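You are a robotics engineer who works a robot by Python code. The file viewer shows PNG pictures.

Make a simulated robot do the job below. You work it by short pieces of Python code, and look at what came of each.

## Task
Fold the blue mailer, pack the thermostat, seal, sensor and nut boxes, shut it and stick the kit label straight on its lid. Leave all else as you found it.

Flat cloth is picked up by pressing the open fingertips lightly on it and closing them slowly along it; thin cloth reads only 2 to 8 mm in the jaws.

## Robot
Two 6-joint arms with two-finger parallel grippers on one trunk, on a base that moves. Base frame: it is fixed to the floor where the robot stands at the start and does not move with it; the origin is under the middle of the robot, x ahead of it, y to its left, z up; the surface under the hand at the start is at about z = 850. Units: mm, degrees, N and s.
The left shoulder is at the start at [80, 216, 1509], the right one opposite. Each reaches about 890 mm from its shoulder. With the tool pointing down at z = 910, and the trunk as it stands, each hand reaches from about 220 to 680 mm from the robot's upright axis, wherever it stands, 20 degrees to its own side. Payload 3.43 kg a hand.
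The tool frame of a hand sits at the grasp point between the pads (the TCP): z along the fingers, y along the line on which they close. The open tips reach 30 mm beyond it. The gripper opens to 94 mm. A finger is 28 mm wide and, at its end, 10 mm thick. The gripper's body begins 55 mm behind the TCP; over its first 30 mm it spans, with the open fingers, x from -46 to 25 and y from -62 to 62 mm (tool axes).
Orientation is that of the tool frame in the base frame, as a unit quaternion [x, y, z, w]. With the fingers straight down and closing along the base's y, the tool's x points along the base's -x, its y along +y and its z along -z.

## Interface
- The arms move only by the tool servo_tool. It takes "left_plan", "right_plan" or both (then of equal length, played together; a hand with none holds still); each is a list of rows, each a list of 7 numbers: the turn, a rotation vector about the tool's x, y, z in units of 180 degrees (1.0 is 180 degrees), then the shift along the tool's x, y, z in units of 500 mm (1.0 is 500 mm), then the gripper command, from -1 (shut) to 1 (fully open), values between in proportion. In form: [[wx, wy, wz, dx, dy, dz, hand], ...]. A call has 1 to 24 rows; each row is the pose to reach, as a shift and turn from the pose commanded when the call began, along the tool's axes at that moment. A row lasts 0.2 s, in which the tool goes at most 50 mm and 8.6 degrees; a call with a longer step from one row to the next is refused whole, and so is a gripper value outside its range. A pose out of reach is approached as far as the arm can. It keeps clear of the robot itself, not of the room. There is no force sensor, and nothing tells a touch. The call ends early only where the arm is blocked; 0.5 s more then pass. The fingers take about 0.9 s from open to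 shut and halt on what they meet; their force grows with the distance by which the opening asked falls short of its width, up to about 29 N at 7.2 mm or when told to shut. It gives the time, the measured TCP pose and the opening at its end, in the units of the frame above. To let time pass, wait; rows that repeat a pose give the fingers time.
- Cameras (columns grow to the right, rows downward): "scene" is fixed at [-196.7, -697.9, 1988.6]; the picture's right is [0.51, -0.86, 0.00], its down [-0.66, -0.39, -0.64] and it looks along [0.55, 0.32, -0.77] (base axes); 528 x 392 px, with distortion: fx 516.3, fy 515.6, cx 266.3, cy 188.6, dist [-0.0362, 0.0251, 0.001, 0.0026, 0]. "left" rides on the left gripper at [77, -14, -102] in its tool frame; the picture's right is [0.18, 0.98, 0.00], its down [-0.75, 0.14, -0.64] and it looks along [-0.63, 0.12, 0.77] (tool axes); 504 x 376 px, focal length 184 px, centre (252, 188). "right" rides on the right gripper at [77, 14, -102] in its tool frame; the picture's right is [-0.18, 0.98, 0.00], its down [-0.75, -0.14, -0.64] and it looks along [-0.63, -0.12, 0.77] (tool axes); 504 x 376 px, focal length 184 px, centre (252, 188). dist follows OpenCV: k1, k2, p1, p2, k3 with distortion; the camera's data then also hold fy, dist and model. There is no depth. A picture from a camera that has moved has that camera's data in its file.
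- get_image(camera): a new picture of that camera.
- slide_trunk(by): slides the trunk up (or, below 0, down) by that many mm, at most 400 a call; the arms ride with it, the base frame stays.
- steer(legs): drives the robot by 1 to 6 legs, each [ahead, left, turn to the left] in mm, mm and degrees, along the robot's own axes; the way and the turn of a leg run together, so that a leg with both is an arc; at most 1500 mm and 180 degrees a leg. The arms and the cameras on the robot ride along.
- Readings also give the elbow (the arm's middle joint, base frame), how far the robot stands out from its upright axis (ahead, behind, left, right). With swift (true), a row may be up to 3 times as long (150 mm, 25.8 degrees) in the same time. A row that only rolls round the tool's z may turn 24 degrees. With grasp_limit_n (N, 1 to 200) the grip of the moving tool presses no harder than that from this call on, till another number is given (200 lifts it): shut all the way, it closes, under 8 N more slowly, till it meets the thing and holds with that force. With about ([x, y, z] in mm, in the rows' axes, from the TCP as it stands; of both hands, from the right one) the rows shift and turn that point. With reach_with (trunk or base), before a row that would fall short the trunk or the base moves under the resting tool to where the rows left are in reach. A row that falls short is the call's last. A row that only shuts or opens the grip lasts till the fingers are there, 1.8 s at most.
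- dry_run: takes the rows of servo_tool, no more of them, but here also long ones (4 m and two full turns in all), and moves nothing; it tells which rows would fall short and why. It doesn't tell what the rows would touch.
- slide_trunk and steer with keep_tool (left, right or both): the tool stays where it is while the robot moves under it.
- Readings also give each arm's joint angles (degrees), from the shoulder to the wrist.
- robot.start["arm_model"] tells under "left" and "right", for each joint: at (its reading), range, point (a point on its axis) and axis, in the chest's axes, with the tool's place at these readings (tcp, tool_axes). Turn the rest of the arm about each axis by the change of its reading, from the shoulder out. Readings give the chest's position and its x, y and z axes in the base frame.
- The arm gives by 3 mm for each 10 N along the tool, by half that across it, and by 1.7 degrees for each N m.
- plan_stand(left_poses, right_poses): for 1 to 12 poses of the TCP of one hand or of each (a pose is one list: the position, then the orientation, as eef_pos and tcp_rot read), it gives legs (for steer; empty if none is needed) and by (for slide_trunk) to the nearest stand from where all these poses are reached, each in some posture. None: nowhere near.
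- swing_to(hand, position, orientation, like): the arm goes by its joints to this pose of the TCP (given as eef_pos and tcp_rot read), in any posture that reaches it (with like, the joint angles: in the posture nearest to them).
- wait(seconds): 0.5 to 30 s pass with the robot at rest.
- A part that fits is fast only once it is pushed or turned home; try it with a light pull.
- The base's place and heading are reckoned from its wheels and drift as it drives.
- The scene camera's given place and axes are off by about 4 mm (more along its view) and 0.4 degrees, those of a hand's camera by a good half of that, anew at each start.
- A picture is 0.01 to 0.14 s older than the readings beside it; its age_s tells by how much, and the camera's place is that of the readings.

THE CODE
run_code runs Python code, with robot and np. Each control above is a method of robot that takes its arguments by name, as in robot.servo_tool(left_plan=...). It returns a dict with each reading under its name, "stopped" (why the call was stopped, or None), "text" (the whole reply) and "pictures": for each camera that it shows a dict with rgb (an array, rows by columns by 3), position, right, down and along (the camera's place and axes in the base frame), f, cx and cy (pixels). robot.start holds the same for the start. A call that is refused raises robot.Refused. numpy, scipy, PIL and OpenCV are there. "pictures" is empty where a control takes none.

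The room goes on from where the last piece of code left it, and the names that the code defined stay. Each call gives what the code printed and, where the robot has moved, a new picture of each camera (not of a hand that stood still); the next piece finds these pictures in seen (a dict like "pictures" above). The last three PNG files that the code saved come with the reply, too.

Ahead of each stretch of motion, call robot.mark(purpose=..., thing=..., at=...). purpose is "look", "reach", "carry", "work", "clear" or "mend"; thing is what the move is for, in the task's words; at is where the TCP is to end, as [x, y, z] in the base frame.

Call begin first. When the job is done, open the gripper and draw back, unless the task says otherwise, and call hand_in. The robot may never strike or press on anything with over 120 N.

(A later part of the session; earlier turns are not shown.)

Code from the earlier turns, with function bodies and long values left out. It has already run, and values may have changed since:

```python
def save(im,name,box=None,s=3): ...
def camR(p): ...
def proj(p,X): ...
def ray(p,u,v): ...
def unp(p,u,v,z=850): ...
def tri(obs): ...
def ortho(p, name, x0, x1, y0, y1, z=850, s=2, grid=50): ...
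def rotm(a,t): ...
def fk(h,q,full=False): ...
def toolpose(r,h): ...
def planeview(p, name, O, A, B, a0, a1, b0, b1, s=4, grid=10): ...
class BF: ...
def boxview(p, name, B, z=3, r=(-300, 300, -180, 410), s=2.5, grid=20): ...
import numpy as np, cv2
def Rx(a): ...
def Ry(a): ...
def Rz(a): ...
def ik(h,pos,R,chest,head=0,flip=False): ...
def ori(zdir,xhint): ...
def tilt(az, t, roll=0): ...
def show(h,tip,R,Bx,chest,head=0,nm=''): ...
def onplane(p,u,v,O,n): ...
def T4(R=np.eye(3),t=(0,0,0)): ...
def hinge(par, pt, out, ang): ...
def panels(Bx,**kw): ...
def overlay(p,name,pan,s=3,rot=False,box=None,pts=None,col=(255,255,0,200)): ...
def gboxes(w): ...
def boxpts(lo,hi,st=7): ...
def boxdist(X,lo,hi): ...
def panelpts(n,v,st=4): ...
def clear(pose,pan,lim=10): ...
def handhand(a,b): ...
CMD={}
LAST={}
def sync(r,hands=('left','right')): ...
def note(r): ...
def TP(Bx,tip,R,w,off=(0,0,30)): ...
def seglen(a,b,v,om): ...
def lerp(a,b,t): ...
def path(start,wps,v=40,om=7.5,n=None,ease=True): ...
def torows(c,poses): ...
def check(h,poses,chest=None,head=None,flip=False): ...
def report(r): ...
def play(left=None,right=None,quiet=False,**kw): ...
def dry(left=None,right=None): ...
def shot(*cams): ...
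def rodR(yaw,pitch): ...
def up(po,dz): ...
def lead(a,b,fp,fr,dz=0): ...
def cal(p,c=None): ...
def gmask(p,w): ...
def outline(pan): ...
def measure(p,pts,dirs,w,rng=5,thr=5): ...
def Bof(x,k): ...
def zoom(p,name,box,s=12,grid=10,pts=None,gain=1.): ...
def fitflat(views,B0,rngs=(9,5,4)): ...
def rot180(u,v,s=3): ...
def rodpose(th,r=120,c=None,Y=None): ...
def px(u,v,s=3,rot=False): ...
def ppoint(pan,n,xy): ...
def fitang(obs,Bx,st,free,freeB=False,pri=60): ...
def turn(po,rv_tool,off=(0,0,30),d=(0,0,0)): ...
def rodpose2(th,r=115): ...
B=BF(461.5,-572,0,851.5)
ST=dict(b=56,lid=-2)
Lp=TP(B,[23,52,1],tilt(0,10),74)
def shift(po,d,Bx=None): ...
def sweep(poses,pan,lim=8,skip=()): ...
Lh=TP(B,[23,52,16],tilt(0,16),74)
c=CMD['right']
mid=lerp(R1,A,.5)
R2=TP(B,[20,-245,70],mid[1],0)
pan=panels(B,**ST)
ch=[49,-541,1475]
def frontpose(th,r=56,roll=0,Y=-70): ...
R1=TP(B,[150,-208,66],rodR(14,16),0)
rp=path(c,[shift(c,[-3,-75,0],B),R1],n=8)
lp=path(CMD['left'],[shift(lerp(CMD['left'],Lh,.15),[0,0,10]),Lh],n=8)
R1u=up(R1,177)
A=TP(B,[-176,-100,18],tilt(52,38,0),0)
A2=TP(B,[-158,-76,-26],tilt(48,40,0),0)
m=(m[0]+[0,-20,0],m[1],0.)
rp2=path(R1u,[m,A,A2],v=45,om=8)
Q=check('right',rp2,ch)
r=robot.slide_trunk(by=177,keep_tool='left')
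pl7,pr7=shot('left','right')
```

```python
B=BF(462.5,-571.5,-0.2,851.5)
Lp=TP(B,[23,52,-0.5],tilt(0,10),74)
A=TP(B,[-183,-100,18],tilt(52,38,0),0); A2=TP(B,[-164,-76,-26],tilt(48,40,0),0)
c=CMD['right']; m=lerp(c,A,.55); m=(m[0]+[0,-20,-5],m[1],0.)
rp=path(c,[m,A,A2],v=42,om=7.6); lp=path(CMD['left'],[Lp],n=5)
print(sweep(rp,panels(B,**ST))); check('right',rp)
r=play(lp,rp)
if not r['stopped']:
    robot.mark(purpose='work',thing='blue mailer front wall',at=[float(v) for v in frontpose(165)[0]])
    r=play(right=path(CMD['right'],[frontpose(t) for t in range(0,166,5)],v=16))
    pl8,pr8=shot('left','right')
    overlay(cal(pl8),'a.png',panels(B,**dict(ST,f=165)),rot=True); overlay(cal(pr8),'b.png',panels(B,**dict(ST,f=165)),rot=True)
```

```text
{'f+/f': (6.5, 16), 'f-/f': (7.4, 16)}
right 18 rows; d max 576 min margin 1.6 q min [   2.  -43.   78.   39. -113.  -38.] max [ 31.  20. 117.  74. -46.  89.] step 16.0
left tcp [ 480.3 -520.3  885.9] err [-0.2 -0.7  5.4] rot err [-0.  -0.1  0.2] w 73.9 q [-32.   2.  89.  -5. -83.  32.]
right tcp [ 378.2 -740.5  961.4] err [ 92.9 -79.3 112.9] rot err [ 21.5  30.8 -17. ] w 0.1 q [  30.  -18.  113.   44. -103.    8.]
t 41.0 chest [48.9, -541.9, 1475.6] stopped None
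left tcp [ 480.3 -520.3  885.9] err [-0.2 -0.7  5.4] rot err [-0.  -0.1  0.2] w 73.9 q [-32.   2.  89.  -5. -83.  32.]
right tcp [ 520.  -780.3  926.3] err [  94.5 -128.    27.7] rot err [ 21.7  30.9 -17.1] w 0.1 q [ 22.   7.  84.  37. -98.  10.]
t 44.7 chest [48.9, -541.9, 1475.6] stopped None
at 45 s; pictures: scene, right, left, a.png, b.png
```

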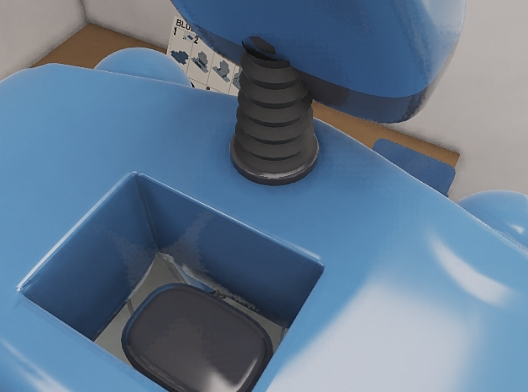

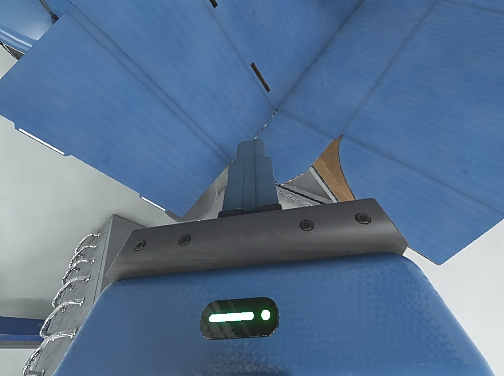

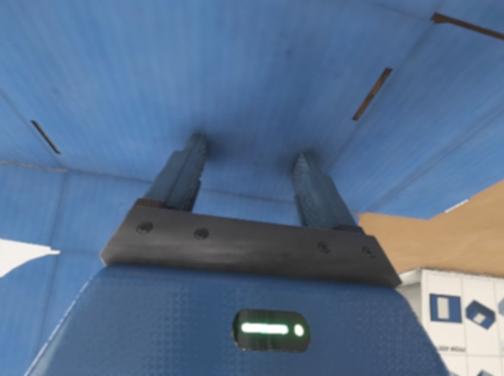

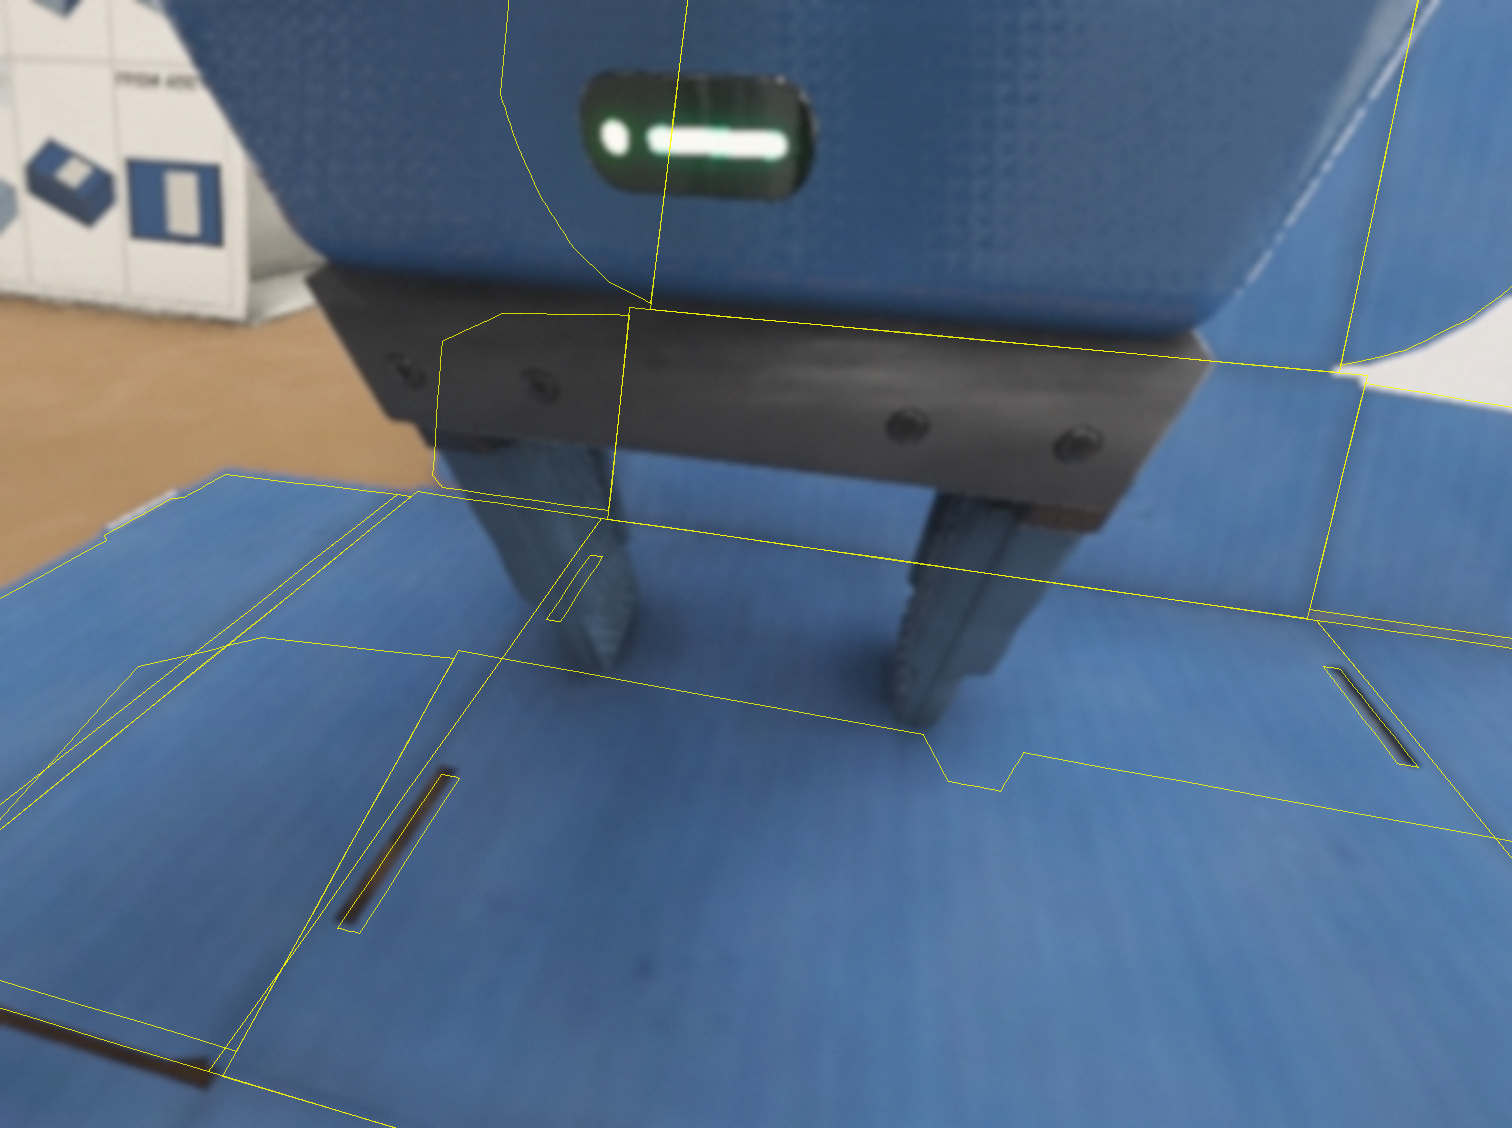

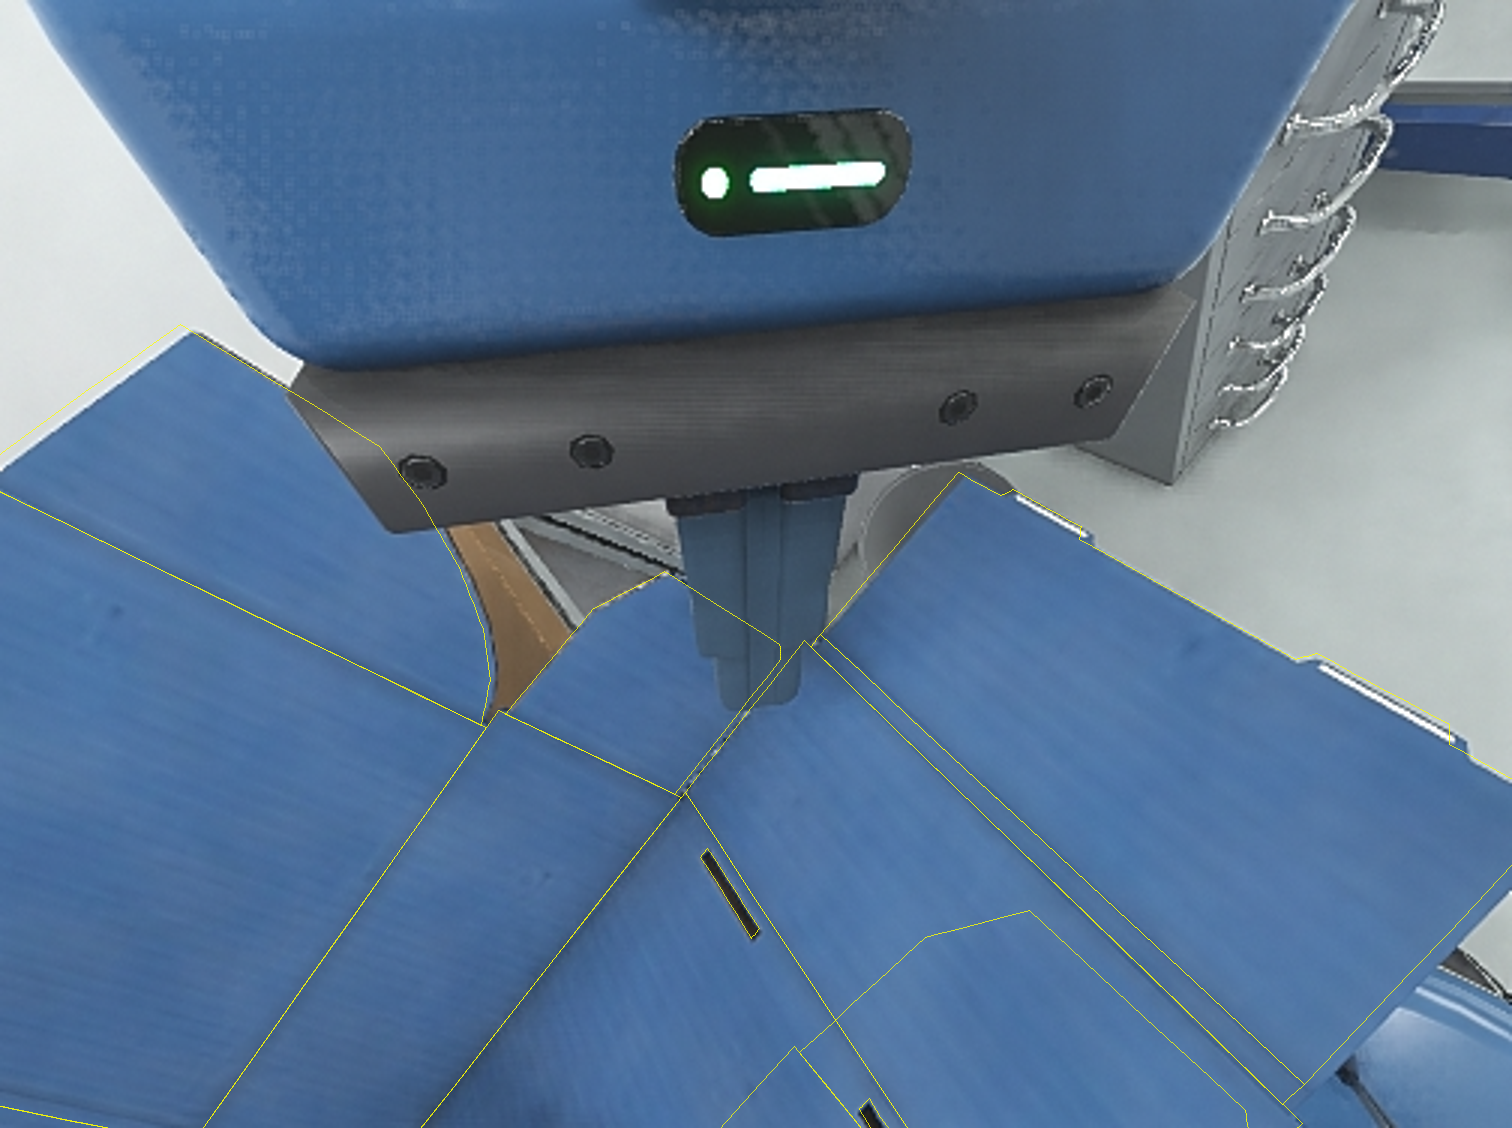

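```python
sync(LAST,['right'])
class Short(Exception): pass
def dryok(left=None,right=None):
    pl={h:list(x) for h,x in(('left',left),('right',right)) if x}
    n=max(len(x) for x in pl.values())
    for x in pl.values(): x+=[x[-1]]*(n-len(x))
    idx=np.unique(np.round(np.linspace(0,n-1,min(n,24))).astype(int))
    t=robot.dry_run(**{h+'_plan':torows(CMD[h],[x[i] for i in idx]) for h,x in pl.items()})['text']
    return t.startswith('every row is in reach'),t
def play(left=None,right=None,quiet=False,tol=14,**kw):
    okk,t=dryok(left,right)
    if not okk: raise Short('dry run: '+t)
    pl={h:list(x) for h,x in(('left',left),('right',right)) if x}
    n=max(len(x) for x in pl.values())
    for x in pl.values(): x+= [x[-1]]*(n-len(x))
    k=int(np.ceil(n/24)); cuts=[round(i*n/k) for i in range(k+1)]
    for i in range(k):
        a,b=cuts[i],cuts[i+1]
        r=robot.servo_tool(**{h+'_plan':torows(CMD[h],x[a:b]) for h,x in pl.items()},**kw)
        note(r)
        for h,x in pl.items(): CMD[h]=x[b-1]
        first=r['text'].split('\n')[0]
        bad=[h for h in pl if np.linalg.norm(toolpose(r,h)[0]-CMD[h][0])>tol]
        if r['stopped'] or bad or 'short' in r['text']:
            print(r['text']); report(r); raise Short('ended early')
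    if not quiet: report(r)
    return r
print(dryok(right=path(CMD['right'],[A,A2]))[1])
for th in(0,20,45,90,120,165): print(th,dryok(right=[frontpose(th)])[1])
```

```text
right hand would fall short: row 5, 6, 7, 8, 9, 10 (row 5: the arm would meet the robot's body; short by 5.0 mm and 1.0 degrees; another posture of the arm reaches the last pose; with reach_with the robot looks for a place from which the rows are in reach)
0 every row is in reach
20 every row is in reach
45 every row is in reach
90 every row is in reach
120 every row is in reach
165 every row is in reach
at 45 s; pictures: scene
```

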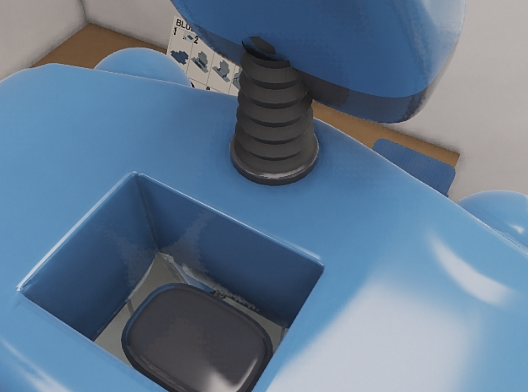

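```python
def frontpose(th,r=56,roll=0):
    t=np.radians(th); c=np.interp(th,[0,45,90,135,170],[32,20,14,9,6]); tl=np.interp(th,[0,90,165],[40,40,33]); az=np.interp(th,[0,165],[42,42]); Y=np.interp(th,[0,120],[-56,-70])
    return TP(B,[-77-r*np.cos(t)-c*np.sin(t),Y,1.2+r*np.sin(t)-c*np.cos(t)],tilt(az,tl,roll),0)
A0=TP(B,[-70,-80,45],tilt(45,32,0),0); A=TP(B,[-180,-54,20],tilt(42,35,0),0); A2=TP(B,[-165,-55,-26],tilt(42,39,0),0)
rp=path(CMD['right'],[A0,A,A2],v=36); rp2=path(A2,[frontpose(t) for t in range(0,166,5)],v=16)
print(sweep(rp,panels(B,**ST)),min(handhand(p,CMD['left']) for p in rp)); Q=check('right',rp); print(dryok(right=rp)[1]); print(dryok(right=rp+rp2)[1])
```

```text
{'f+/f': (6.1, 9), 'f-/f': (6.9, 9)} (51.6, 'body/body2')
right 11 rows; d max 537 min margin 18.2 q min [-37. -44.  89.   4. -97.  -1.] max [ 20.   3. 118.  36. -28.  35.] step 22.0
right hand would fall short: row 9, 10, 11 (row 9: the arm would meet the robot's body; short by 13.0 mm and 0.0 degrees; no clear posture reaches the last pose from here; it does with the base 71.0 mm ahead and 71.0 to the left; it does with the tool turned by [-10.0, 11.0, 0.0] degrees about the base axes; with reach_with the robot looks for a place from which the rows are in reach)
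right hand would fall short: row 8, 9, 10 (row 8: the arm would meet the robot's body; short by 13.0 mm and 0.0 degrees; another posture of the arm reaches the last pose; with reach_with the robot looks for a place from which the rows are in reach)
at 45 s; pictures: scene
```

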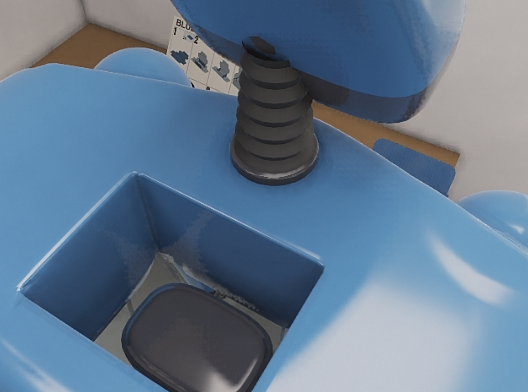

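```python
import itertools
def mkfront(Y0,az0,tl0,roll0):
    def fp(th,r=56):
        t=np.radians(th); c=np.interp(th,[0,45,90,135,170],[32,20,14,9,6]); tl=np.interp(th,[0,60,165],[tl0+3,39,33]); az=np.interp(th,[0,165],[az0,42]); Y=np.interp(th,[0,120],[Y0,-70]); ro=np.interp(th,[0,120],[roll0,0])
        return TP(B,[-77-r*np.cos(t)-c*np.sin(t),Y,1.2+r*np.sin(t)-c*np.cos(t)],tilt(az,tl,ro),0)
    A0=TP(B,[-70,-85,45],tilt(az0,30,roll0/2),0); A=TP(B,[-177,Y0,14],tilt(az0,tl0,roll0),0); A2=TP(B,[-162,Y0,-28],tilt(az0,tl0+2,roll0),0)
    return fp,A0,A,A2
for Y0,az0,tl0,roll0 in[(-70,45,32,0),(-70,45,32,20),(-65,50,32,25),(-60,50,36,30),(-75,40,30,10)]:
    fp,A0,A,A2=mkfront(Y0,az0,tl0,roll0)
    rp=path(CMD['right'],[A0,A,A2],v=36); rp2=path(A2,[fp(t) for t in range(0,166,5)],v=16)
    print((Y0,az0,tl0,roll0),sweep(rp,panels(B,**ST)),dryok(right=rp)[1][:110],'|',dryok(right=rp+rp2)[1][:110]); check('right',rp+rp2)
```

```text
(-70, 45, 32, 0) {'f+/f': (4.4, 9), 'f-/f': (5.3, 9), 'g+/f': (7.0, 10), 'g-/f': (7.1, 10)} every row is in reach | every row is in reach
right 26 rows; d max 538 min margin 18.1 q min [-21. -43.  89.  17. -97.  -5.] max [ 21.   3. 120.  36. -40.  13.] step 9.0
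(-70, 45, 32, 20) {'f+/f': (5.6, 10), 'f-/f': (3.1, 10), 'g+/f': (8.0, 11), 'g-/f': (3.4, 11)} every row is in reach | every row is in reach
right 27 rows; d max 541 min margin 17.7 q min [-21. -43.  88.  17. -97. -24.] max [ 21.   4. 120.  36. -40.   8.] step 8.0
(-65, 50, 32, 25) {'f+/f': (5.8, 10), 'f-/f': (2.4, 10), 'g+/f': (7.4, 11), 'g-/f': (1.7, 11)} every row is in reach | every row is in reach
right 27 rows; d max 542 min margin 17.6 q min [-17. -42.  88.  20. -97. -32.] max [ 21.   4. 120.  36. -44.   7.] step 8.0
(-60, 50, 36, 30) {'f+/f': (6.5, 11), 'f-/f': (2.6, 11), 'g-/f': (2.4, 12)} every row is in reach | every row is in reach
right 28 rows; d max 543 min margin 17.5 q min [-16. -43.  88.  20. -98. -44.] max [ 21.   4. 120.  38. -41.   7.] step 9.0
(-75, 40, 30, 10) {'f+/f': (5.3, 10), 'f-/f': (4.3, 10), 'g+/f': (7.5, 11), 'g-/f': (5.5, 11)} every row is in reach | every row is in reach
right 27 rows; d max 540 min margin 17.9 q min [-27. -43.  88.   9. -97.  -7.] max [ 21.   4. 120.  36. -39.  13.] step 9.0
at 45 s; pictures: scene
```

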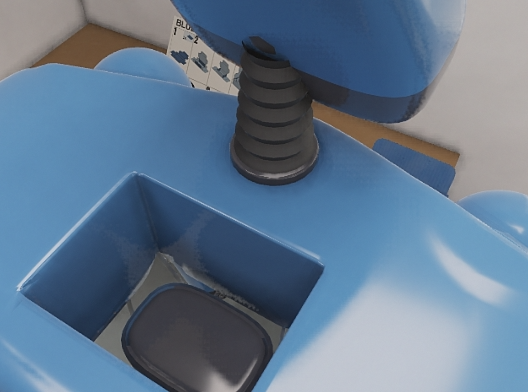

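```python
frontpose,A0,A,A2=mkfront(-70,45,33,0)
A=shift(A,[-2,0,0]); A2=shift(A2,[-2,0,0])
robot.mark(purpose='mend',thing='blue mailer front wall',at=[float(v) for v in A2[0]])
r=play(right=path(CMD['right'],[A0,A,A2],v=36))
robot.mark(purpose='work',thing='blue mailer front wall',at=[float(v) for v in frontpose(165)[0]])
r=play(right=path(CMD['right'],[frontpose(t) for t in range(0,166,5)],v=16))
pl8,pr8=shot('left','right')
overlay(cal(pl8),'a.png',panels(B,**dict(ST,f=165)),rot=True); overlay(cal(pr8),'b.png',panels(B,**dict(ST,f=165)),rot=True)
```

```text
left tcp [ 480.3 -520.3  885.9] err [-0.2 -0.7  5.4] rot err [-0.  -0.1  0.2] w 73.9 q [-32.   2.  89.  -5. -83.  32.]
right tcp [ 284.  -652.6  846.9] err [-2.   0.5 -1.2] rot err [-0.4  0.2  0. ] w 0.1 q [-18. -40. 107.  24. -38.   3.]
t 47.4 chest [48.6, -542.0, 1475.6] stopped None
left tcp [ 479.6 -520.6  885.7] err [-0.9 -1.   5.2] rot err [ 0.1 -0.2  0.3] w 74.1 q [-32.   2.  89.  -5. -83.  32.]
right tcp [ 422.9 -652.2  900. ] err [-2.6  0.1  1.4] rot err [-0.1  0.1 -0. ] w 0.1 q [ -8. -22. 109.  20. -60.   2.]
t 51.1 chest [48.2, -541.6, 1474.4] stopped None
at 51 s; pictures: scene, right, a.png, b.png
```

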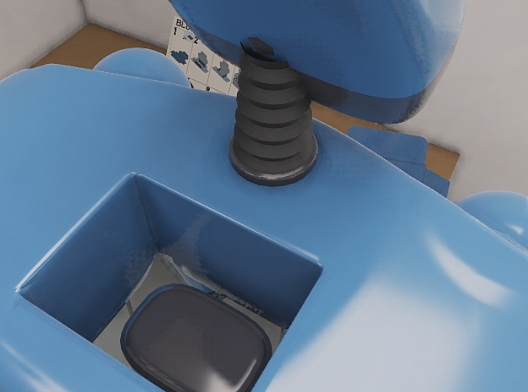

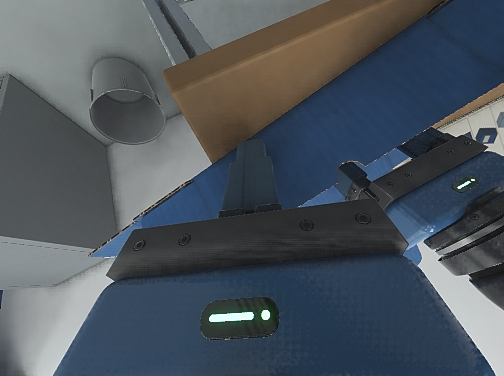

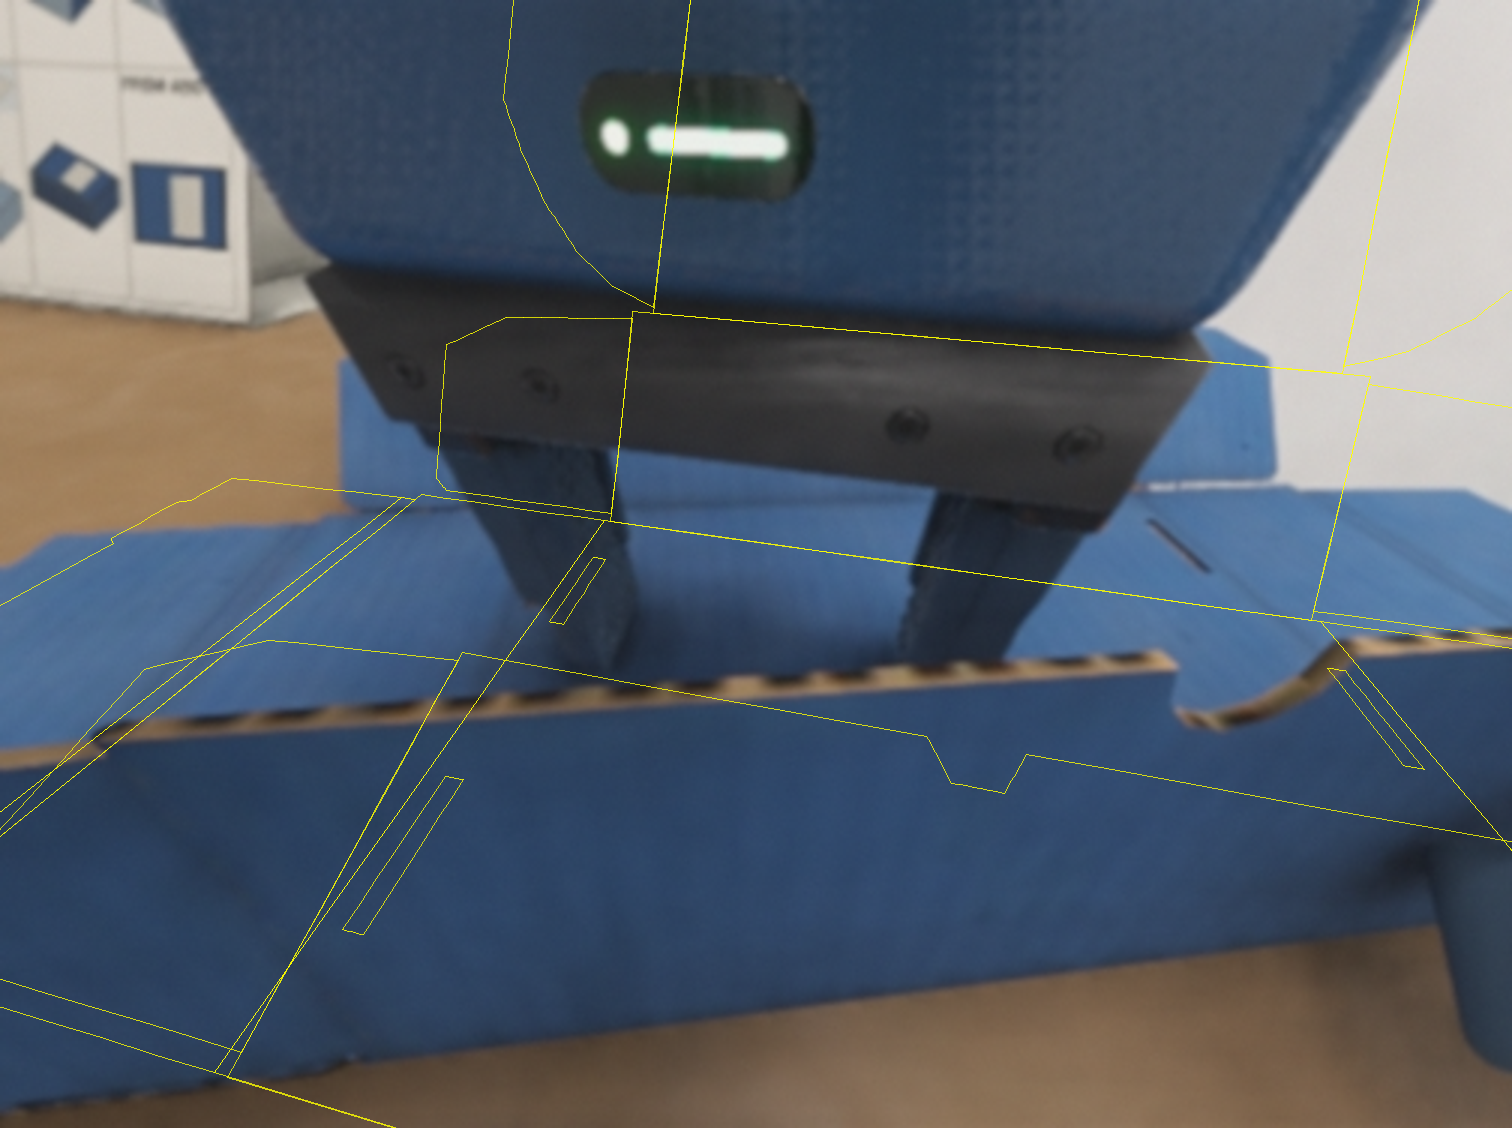

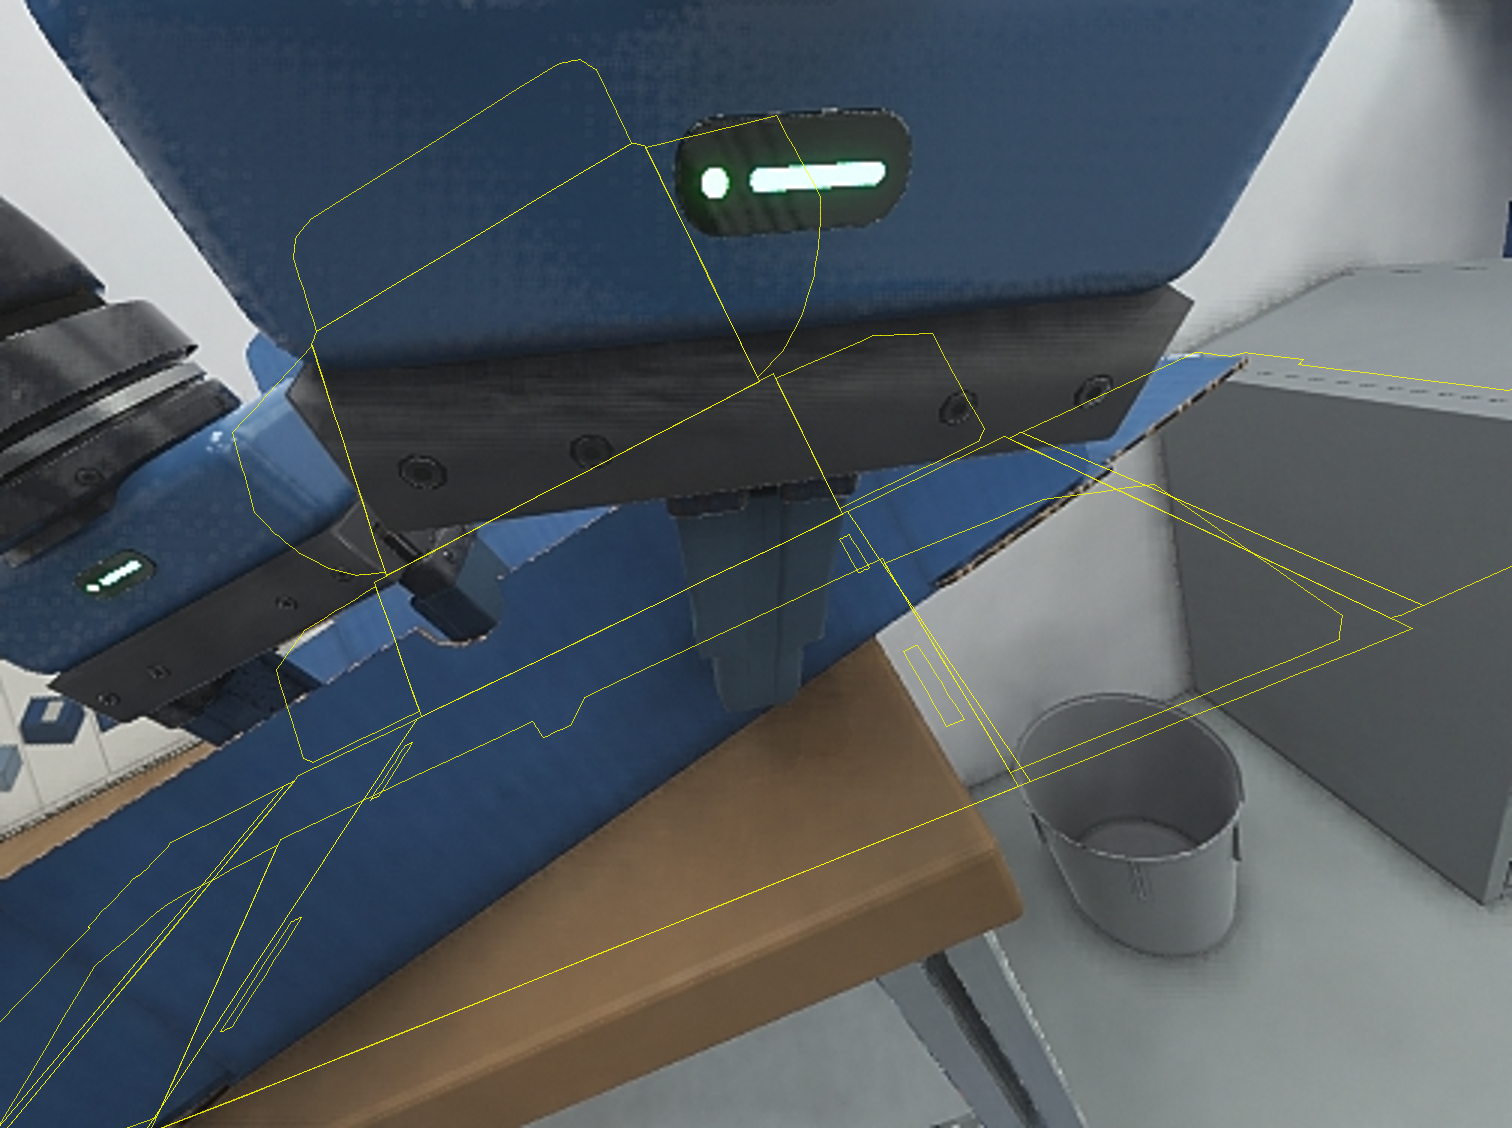

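```python
obs=[(pl8,'base',(56,-111.5,1.2),px(1150,522,rot=True)),(pl8,'base',(25,-111.5,1.2),px(1210,572,rot=True)),(pl8,'ebr',(71.5,57),px(1270,358,rot=True)),(pl8,'ebr',(71.5,7),px(1277,470,rot=True)),
(pl8,'ebl',(71.5,-57),px(340,362,rot=True)),(pl8,'ebl',(71.5,-7),px(342,505,rot=True)),(pl8,'f',(74.5,-10),px(1170,660,rot=True)),(pl8,'f',(74.5,10),px(1350,648,rot=True)),(pl8,'f',(74.5,-116),px(100,738,rot=True)),
(pr8,'f',(74.5,-10),px(415,630,rot=True)),(pr8,'f',(0,-116),px(232,1085,rot=True))]
B,ST=fitang(obs,BF(490,-560,15,851.5),dict(ST,f=135),['b','f'],freeB=True)
overlay(cal(pl8),'a.png',panels(B,**ST),rot=True); overlay(cal(pr8),'b.png',panels(B,**ST),rot=True)
print(clear(CMD['right'],panels(B,**ST)),clear(CMD['left'],panels(B,**ST)))
for h in('left','right'): p,R=toolpose(LAST,h); print(B.b(p+R@[0,0,30]).round(1))
```

```text
{'b': 48.3, 'f': 99.1} [ 499.  -565.4   17.1] res [-0.3  0.4 -0.2 -0.5 -0.2  0.7 -1.  -0.4  0.2 -1.4 -0.4  0.5 -1.8 -1.4  4.2 -1.5  0.3 -1.2 -2.   2.9 -0.5  2.1]
{'f+/f': -3.2, 'f-/f': -2.1, 'g+/f': 9.1} {'f+/base': -4.7, 'f-/base': -4.5}
[-0.3 47.1  4.7]
[-83.4 -53.8  23.3]
at 51 s; pictures: a.png, b.png
```

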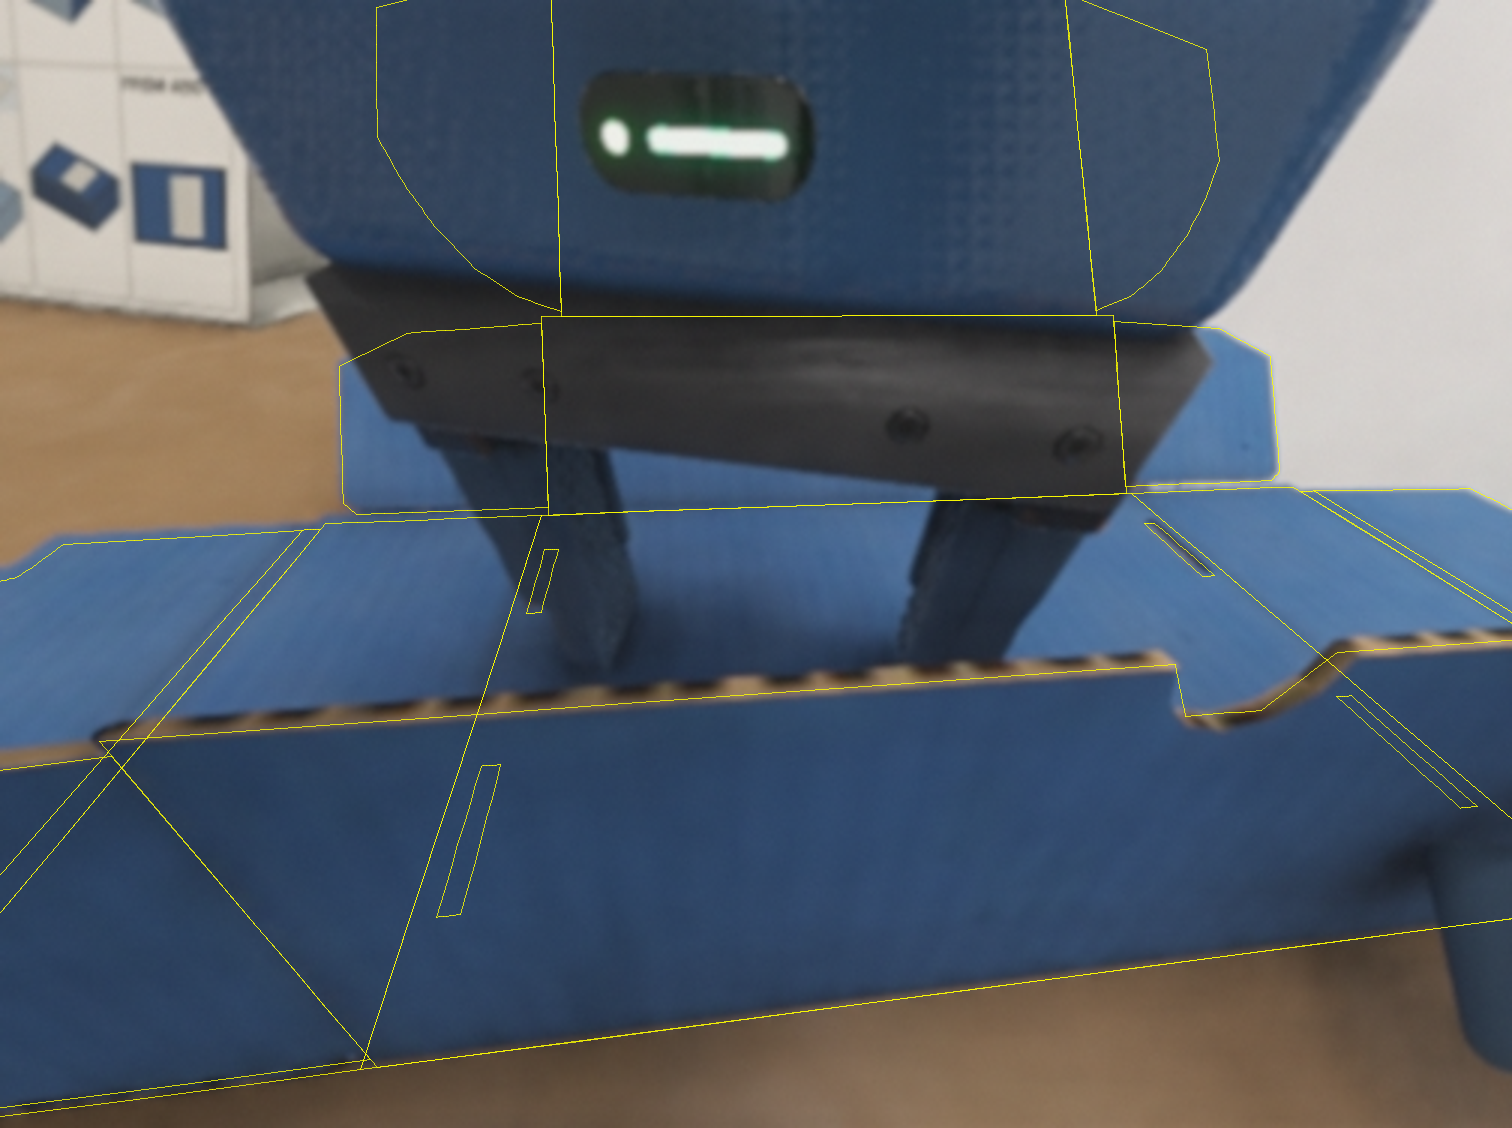

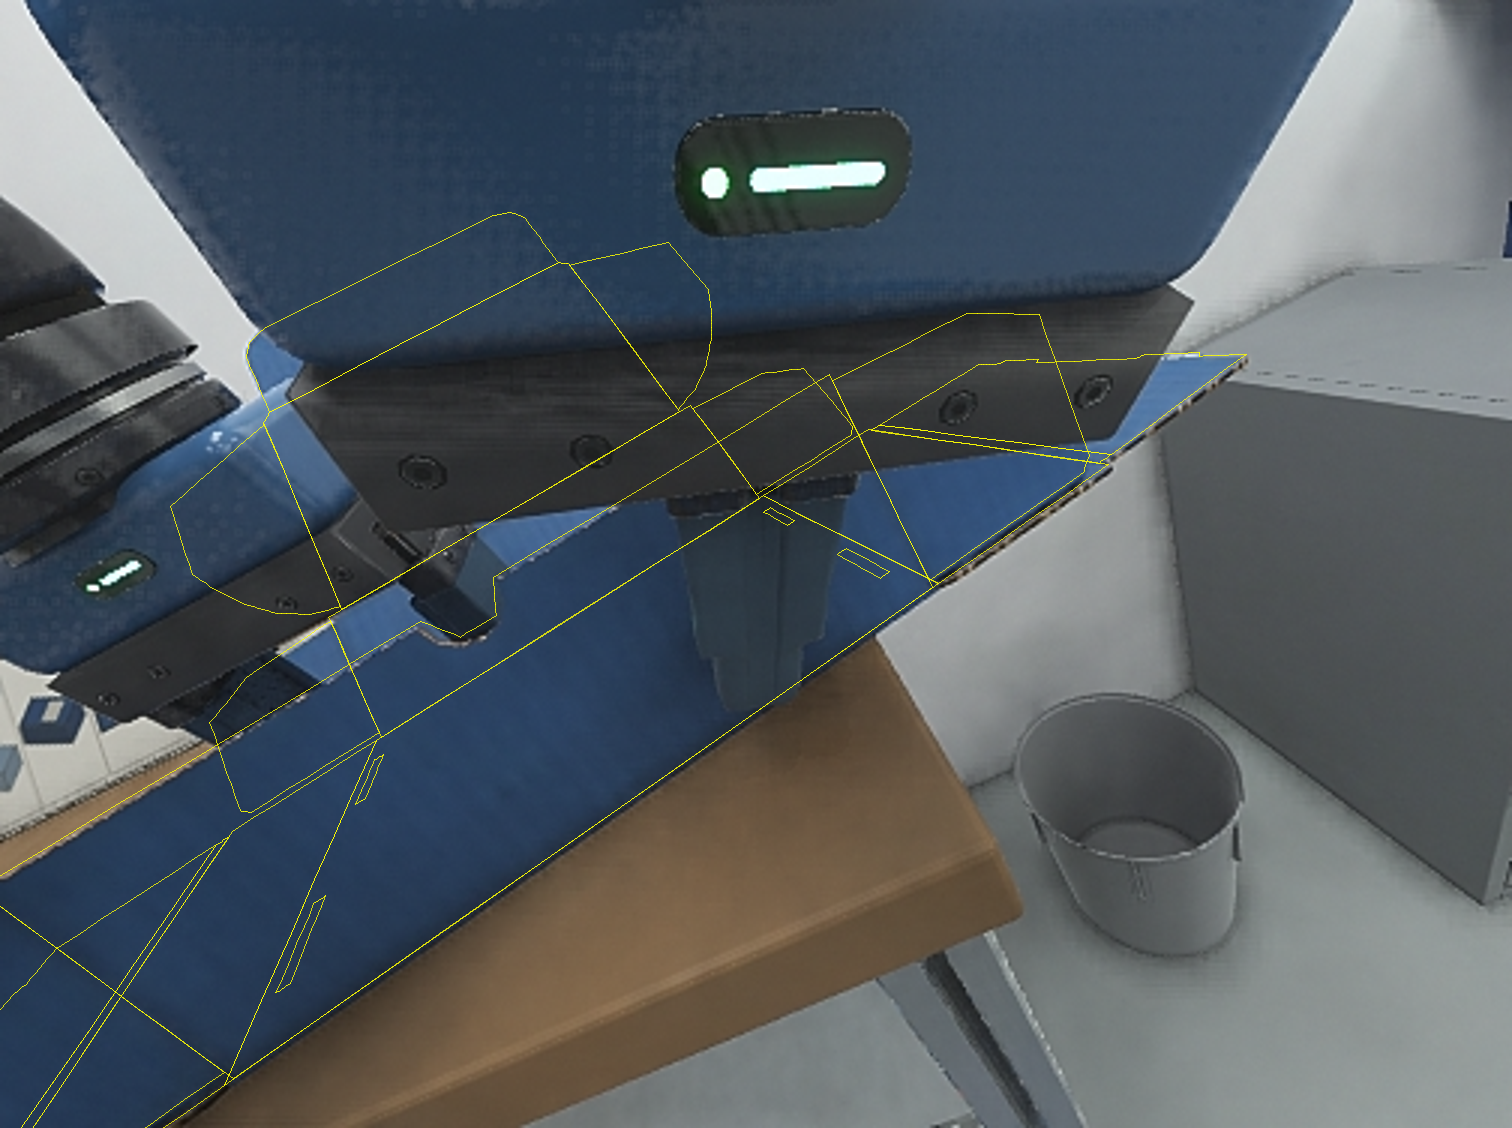

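```python
c=CMD['right']; Rt=shift(c,[-42,0,12],B)
robot.mark(purpose='clear',thing='blue mailer front wall',at=[float(v) for v in Rt[0]])
r=play(right=path(c,[Rt],v=14))
pl9,pr9=shot('left','right')
overlay(cal(pl9),'a.png',panels(B,**dict(ST,f=65)),rot=True); overlay(cal(pr9),'b.png',panels(B,**dict(ST,f=65)),rot=True)
```

```text
left tcp [ 480.  -520.8  885.5] err [-0.5 -1.2  5. ] rot err [-0.  -0.2  0.4] w 74.1 q [-32.   3.  89.  -5. -83.  32.]
right tcp [ 383.6 -664.1  910.1] err [-1.8  0.5 -0.5] rot err [-0.2  0.2 -0. ] w 0.1 q [ -6. -29. 115.  21. -60.   0.]
t 52.6 chest [49.5, -542.0, 1474.6] stopped None
at 53 s; pictures: scene, right, a.png, b.png
```

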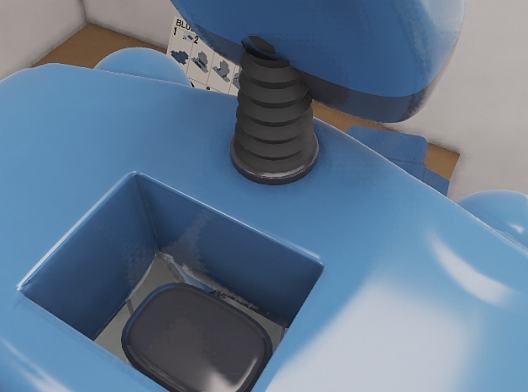

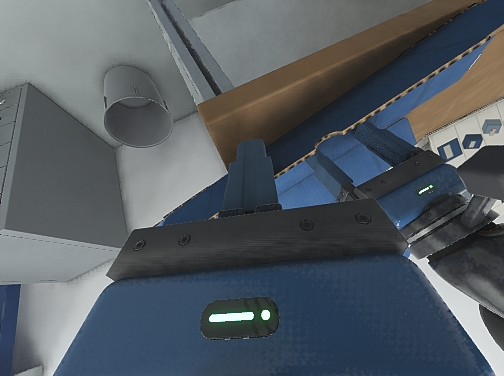

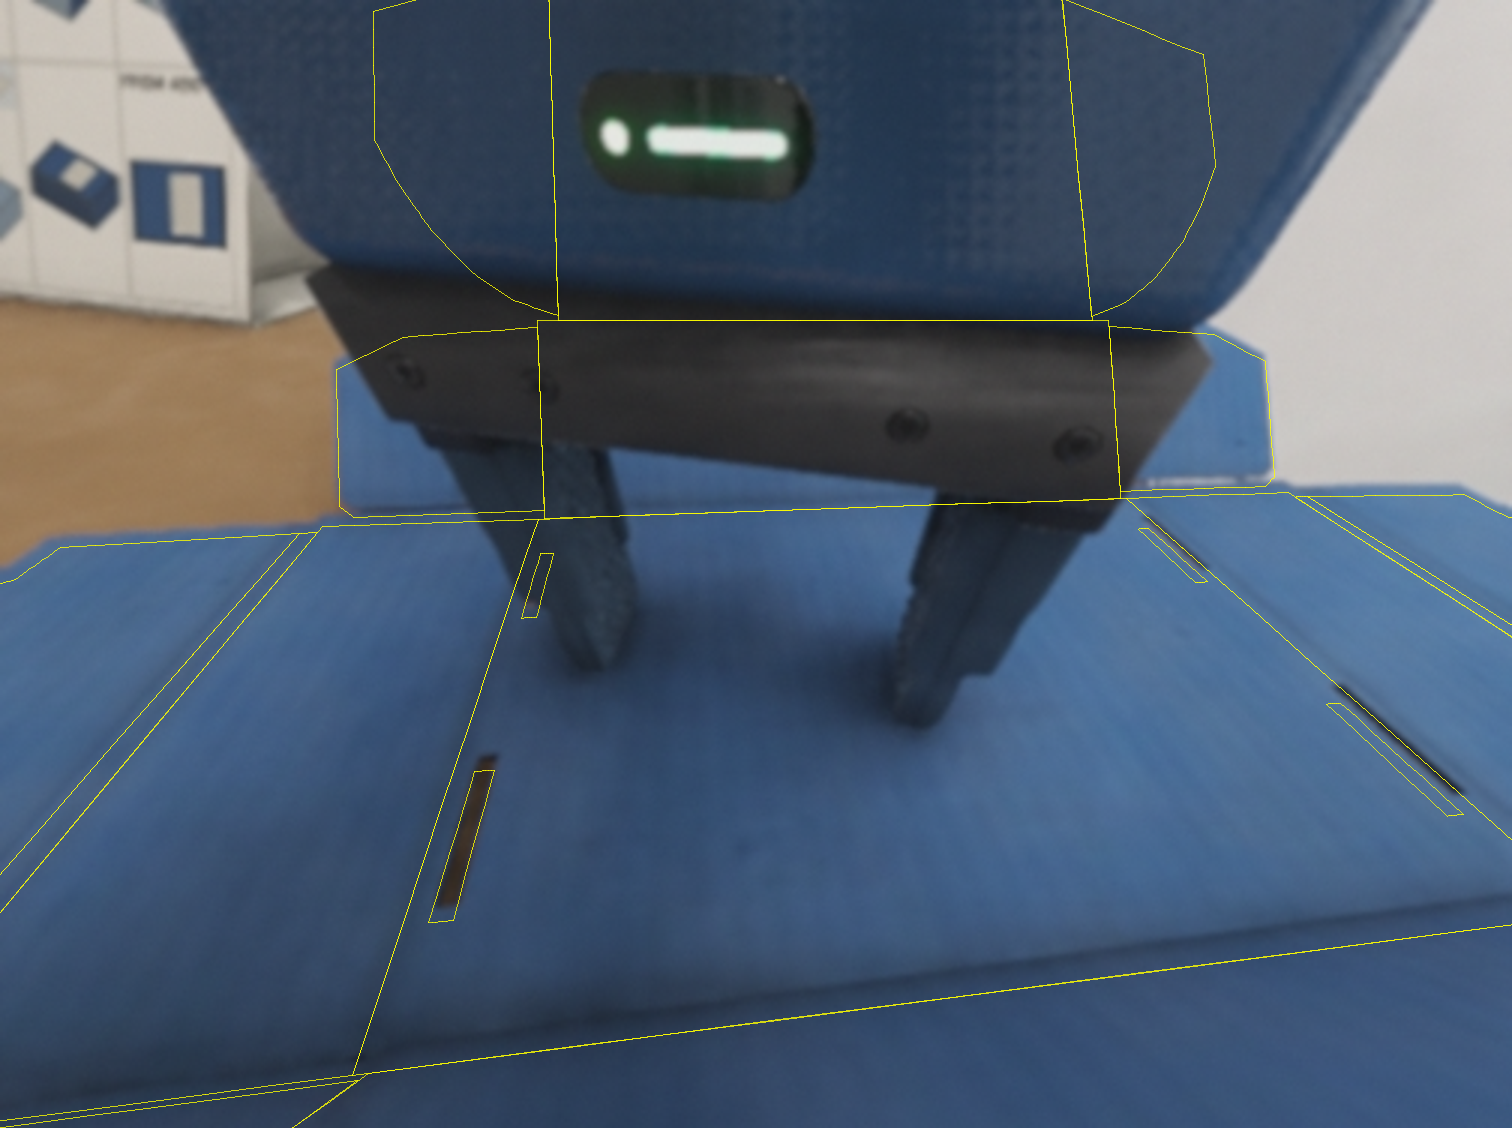

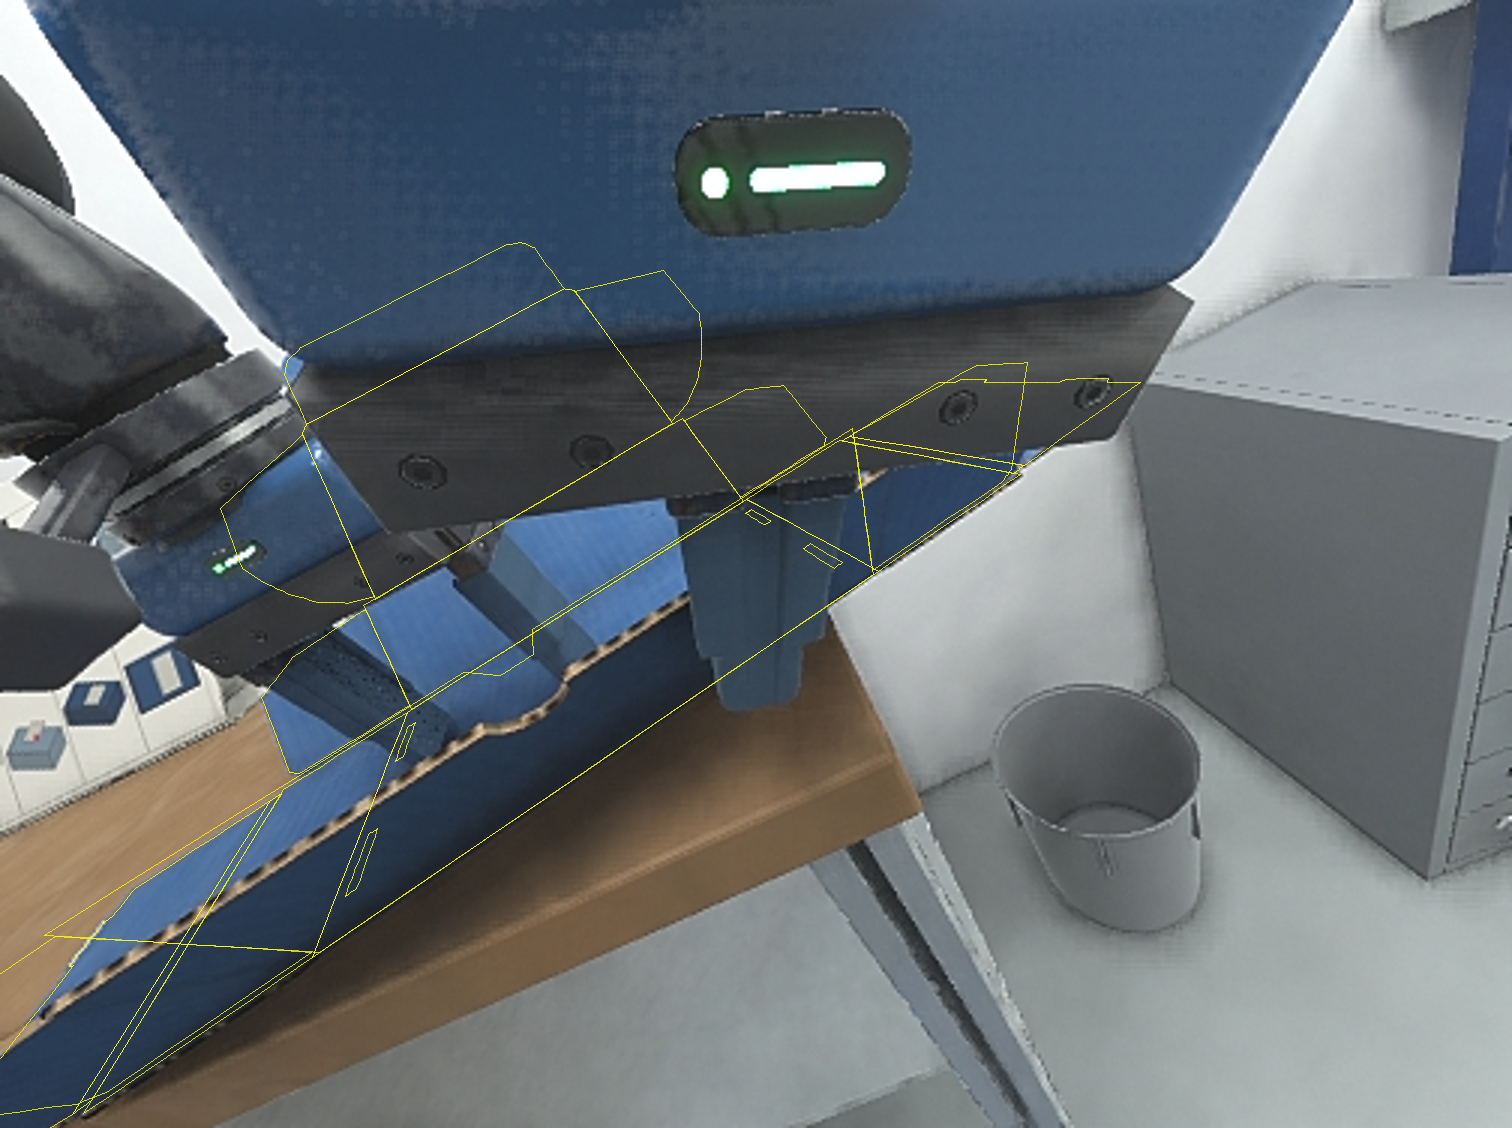

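```python
obs=[(pl9,'base',(-25,-111.5,1.2),px(1340,686,rot=True)),(pl9,'base',(-56,-111.5,1.2),px(1460,793,rot=True)),(pl9,'base',(-25,111.5,1.2),px(489,756,rot=True)),(pl9,'base',(-56,111.5,1.2),px(447,907,rot=True)),
(pl9,'ebr',(71.5,57),px(1267,355,rot=True)),(pl9,'ebl',(71.5,-57),px(335,362,rot=True)),(pr9,'f',(74.5,-10),px(483,729,rot=True)),(pr9,'f',(74.5,10),px(566,673,rot=True))]
B,ST=fitang(obs,B,dict(ST,f=55),['b','f'],freeB=True)
print(clear(CMD['right'],panels(B,**ST)))
overlay(cal(pr9),'b.png',panels(B,**ST),rot=True)
```

```text
{'b': 51.4, 'f': 50.4} [ 501.6 -566.    17.2] res [ 2.5 -2.2  2.3 -2.7 -0.8 -1.2 -1.1  0.2 -0.8 -0.6 -0.3 -1.  -2.5  1.8  1.2 -1.4]
{'f+/f': -3.7, 'f-/f': -0.9, 'g+/f': 2.3, 'g-/f': 1.8}
at 53 s; pictures: b.png
```

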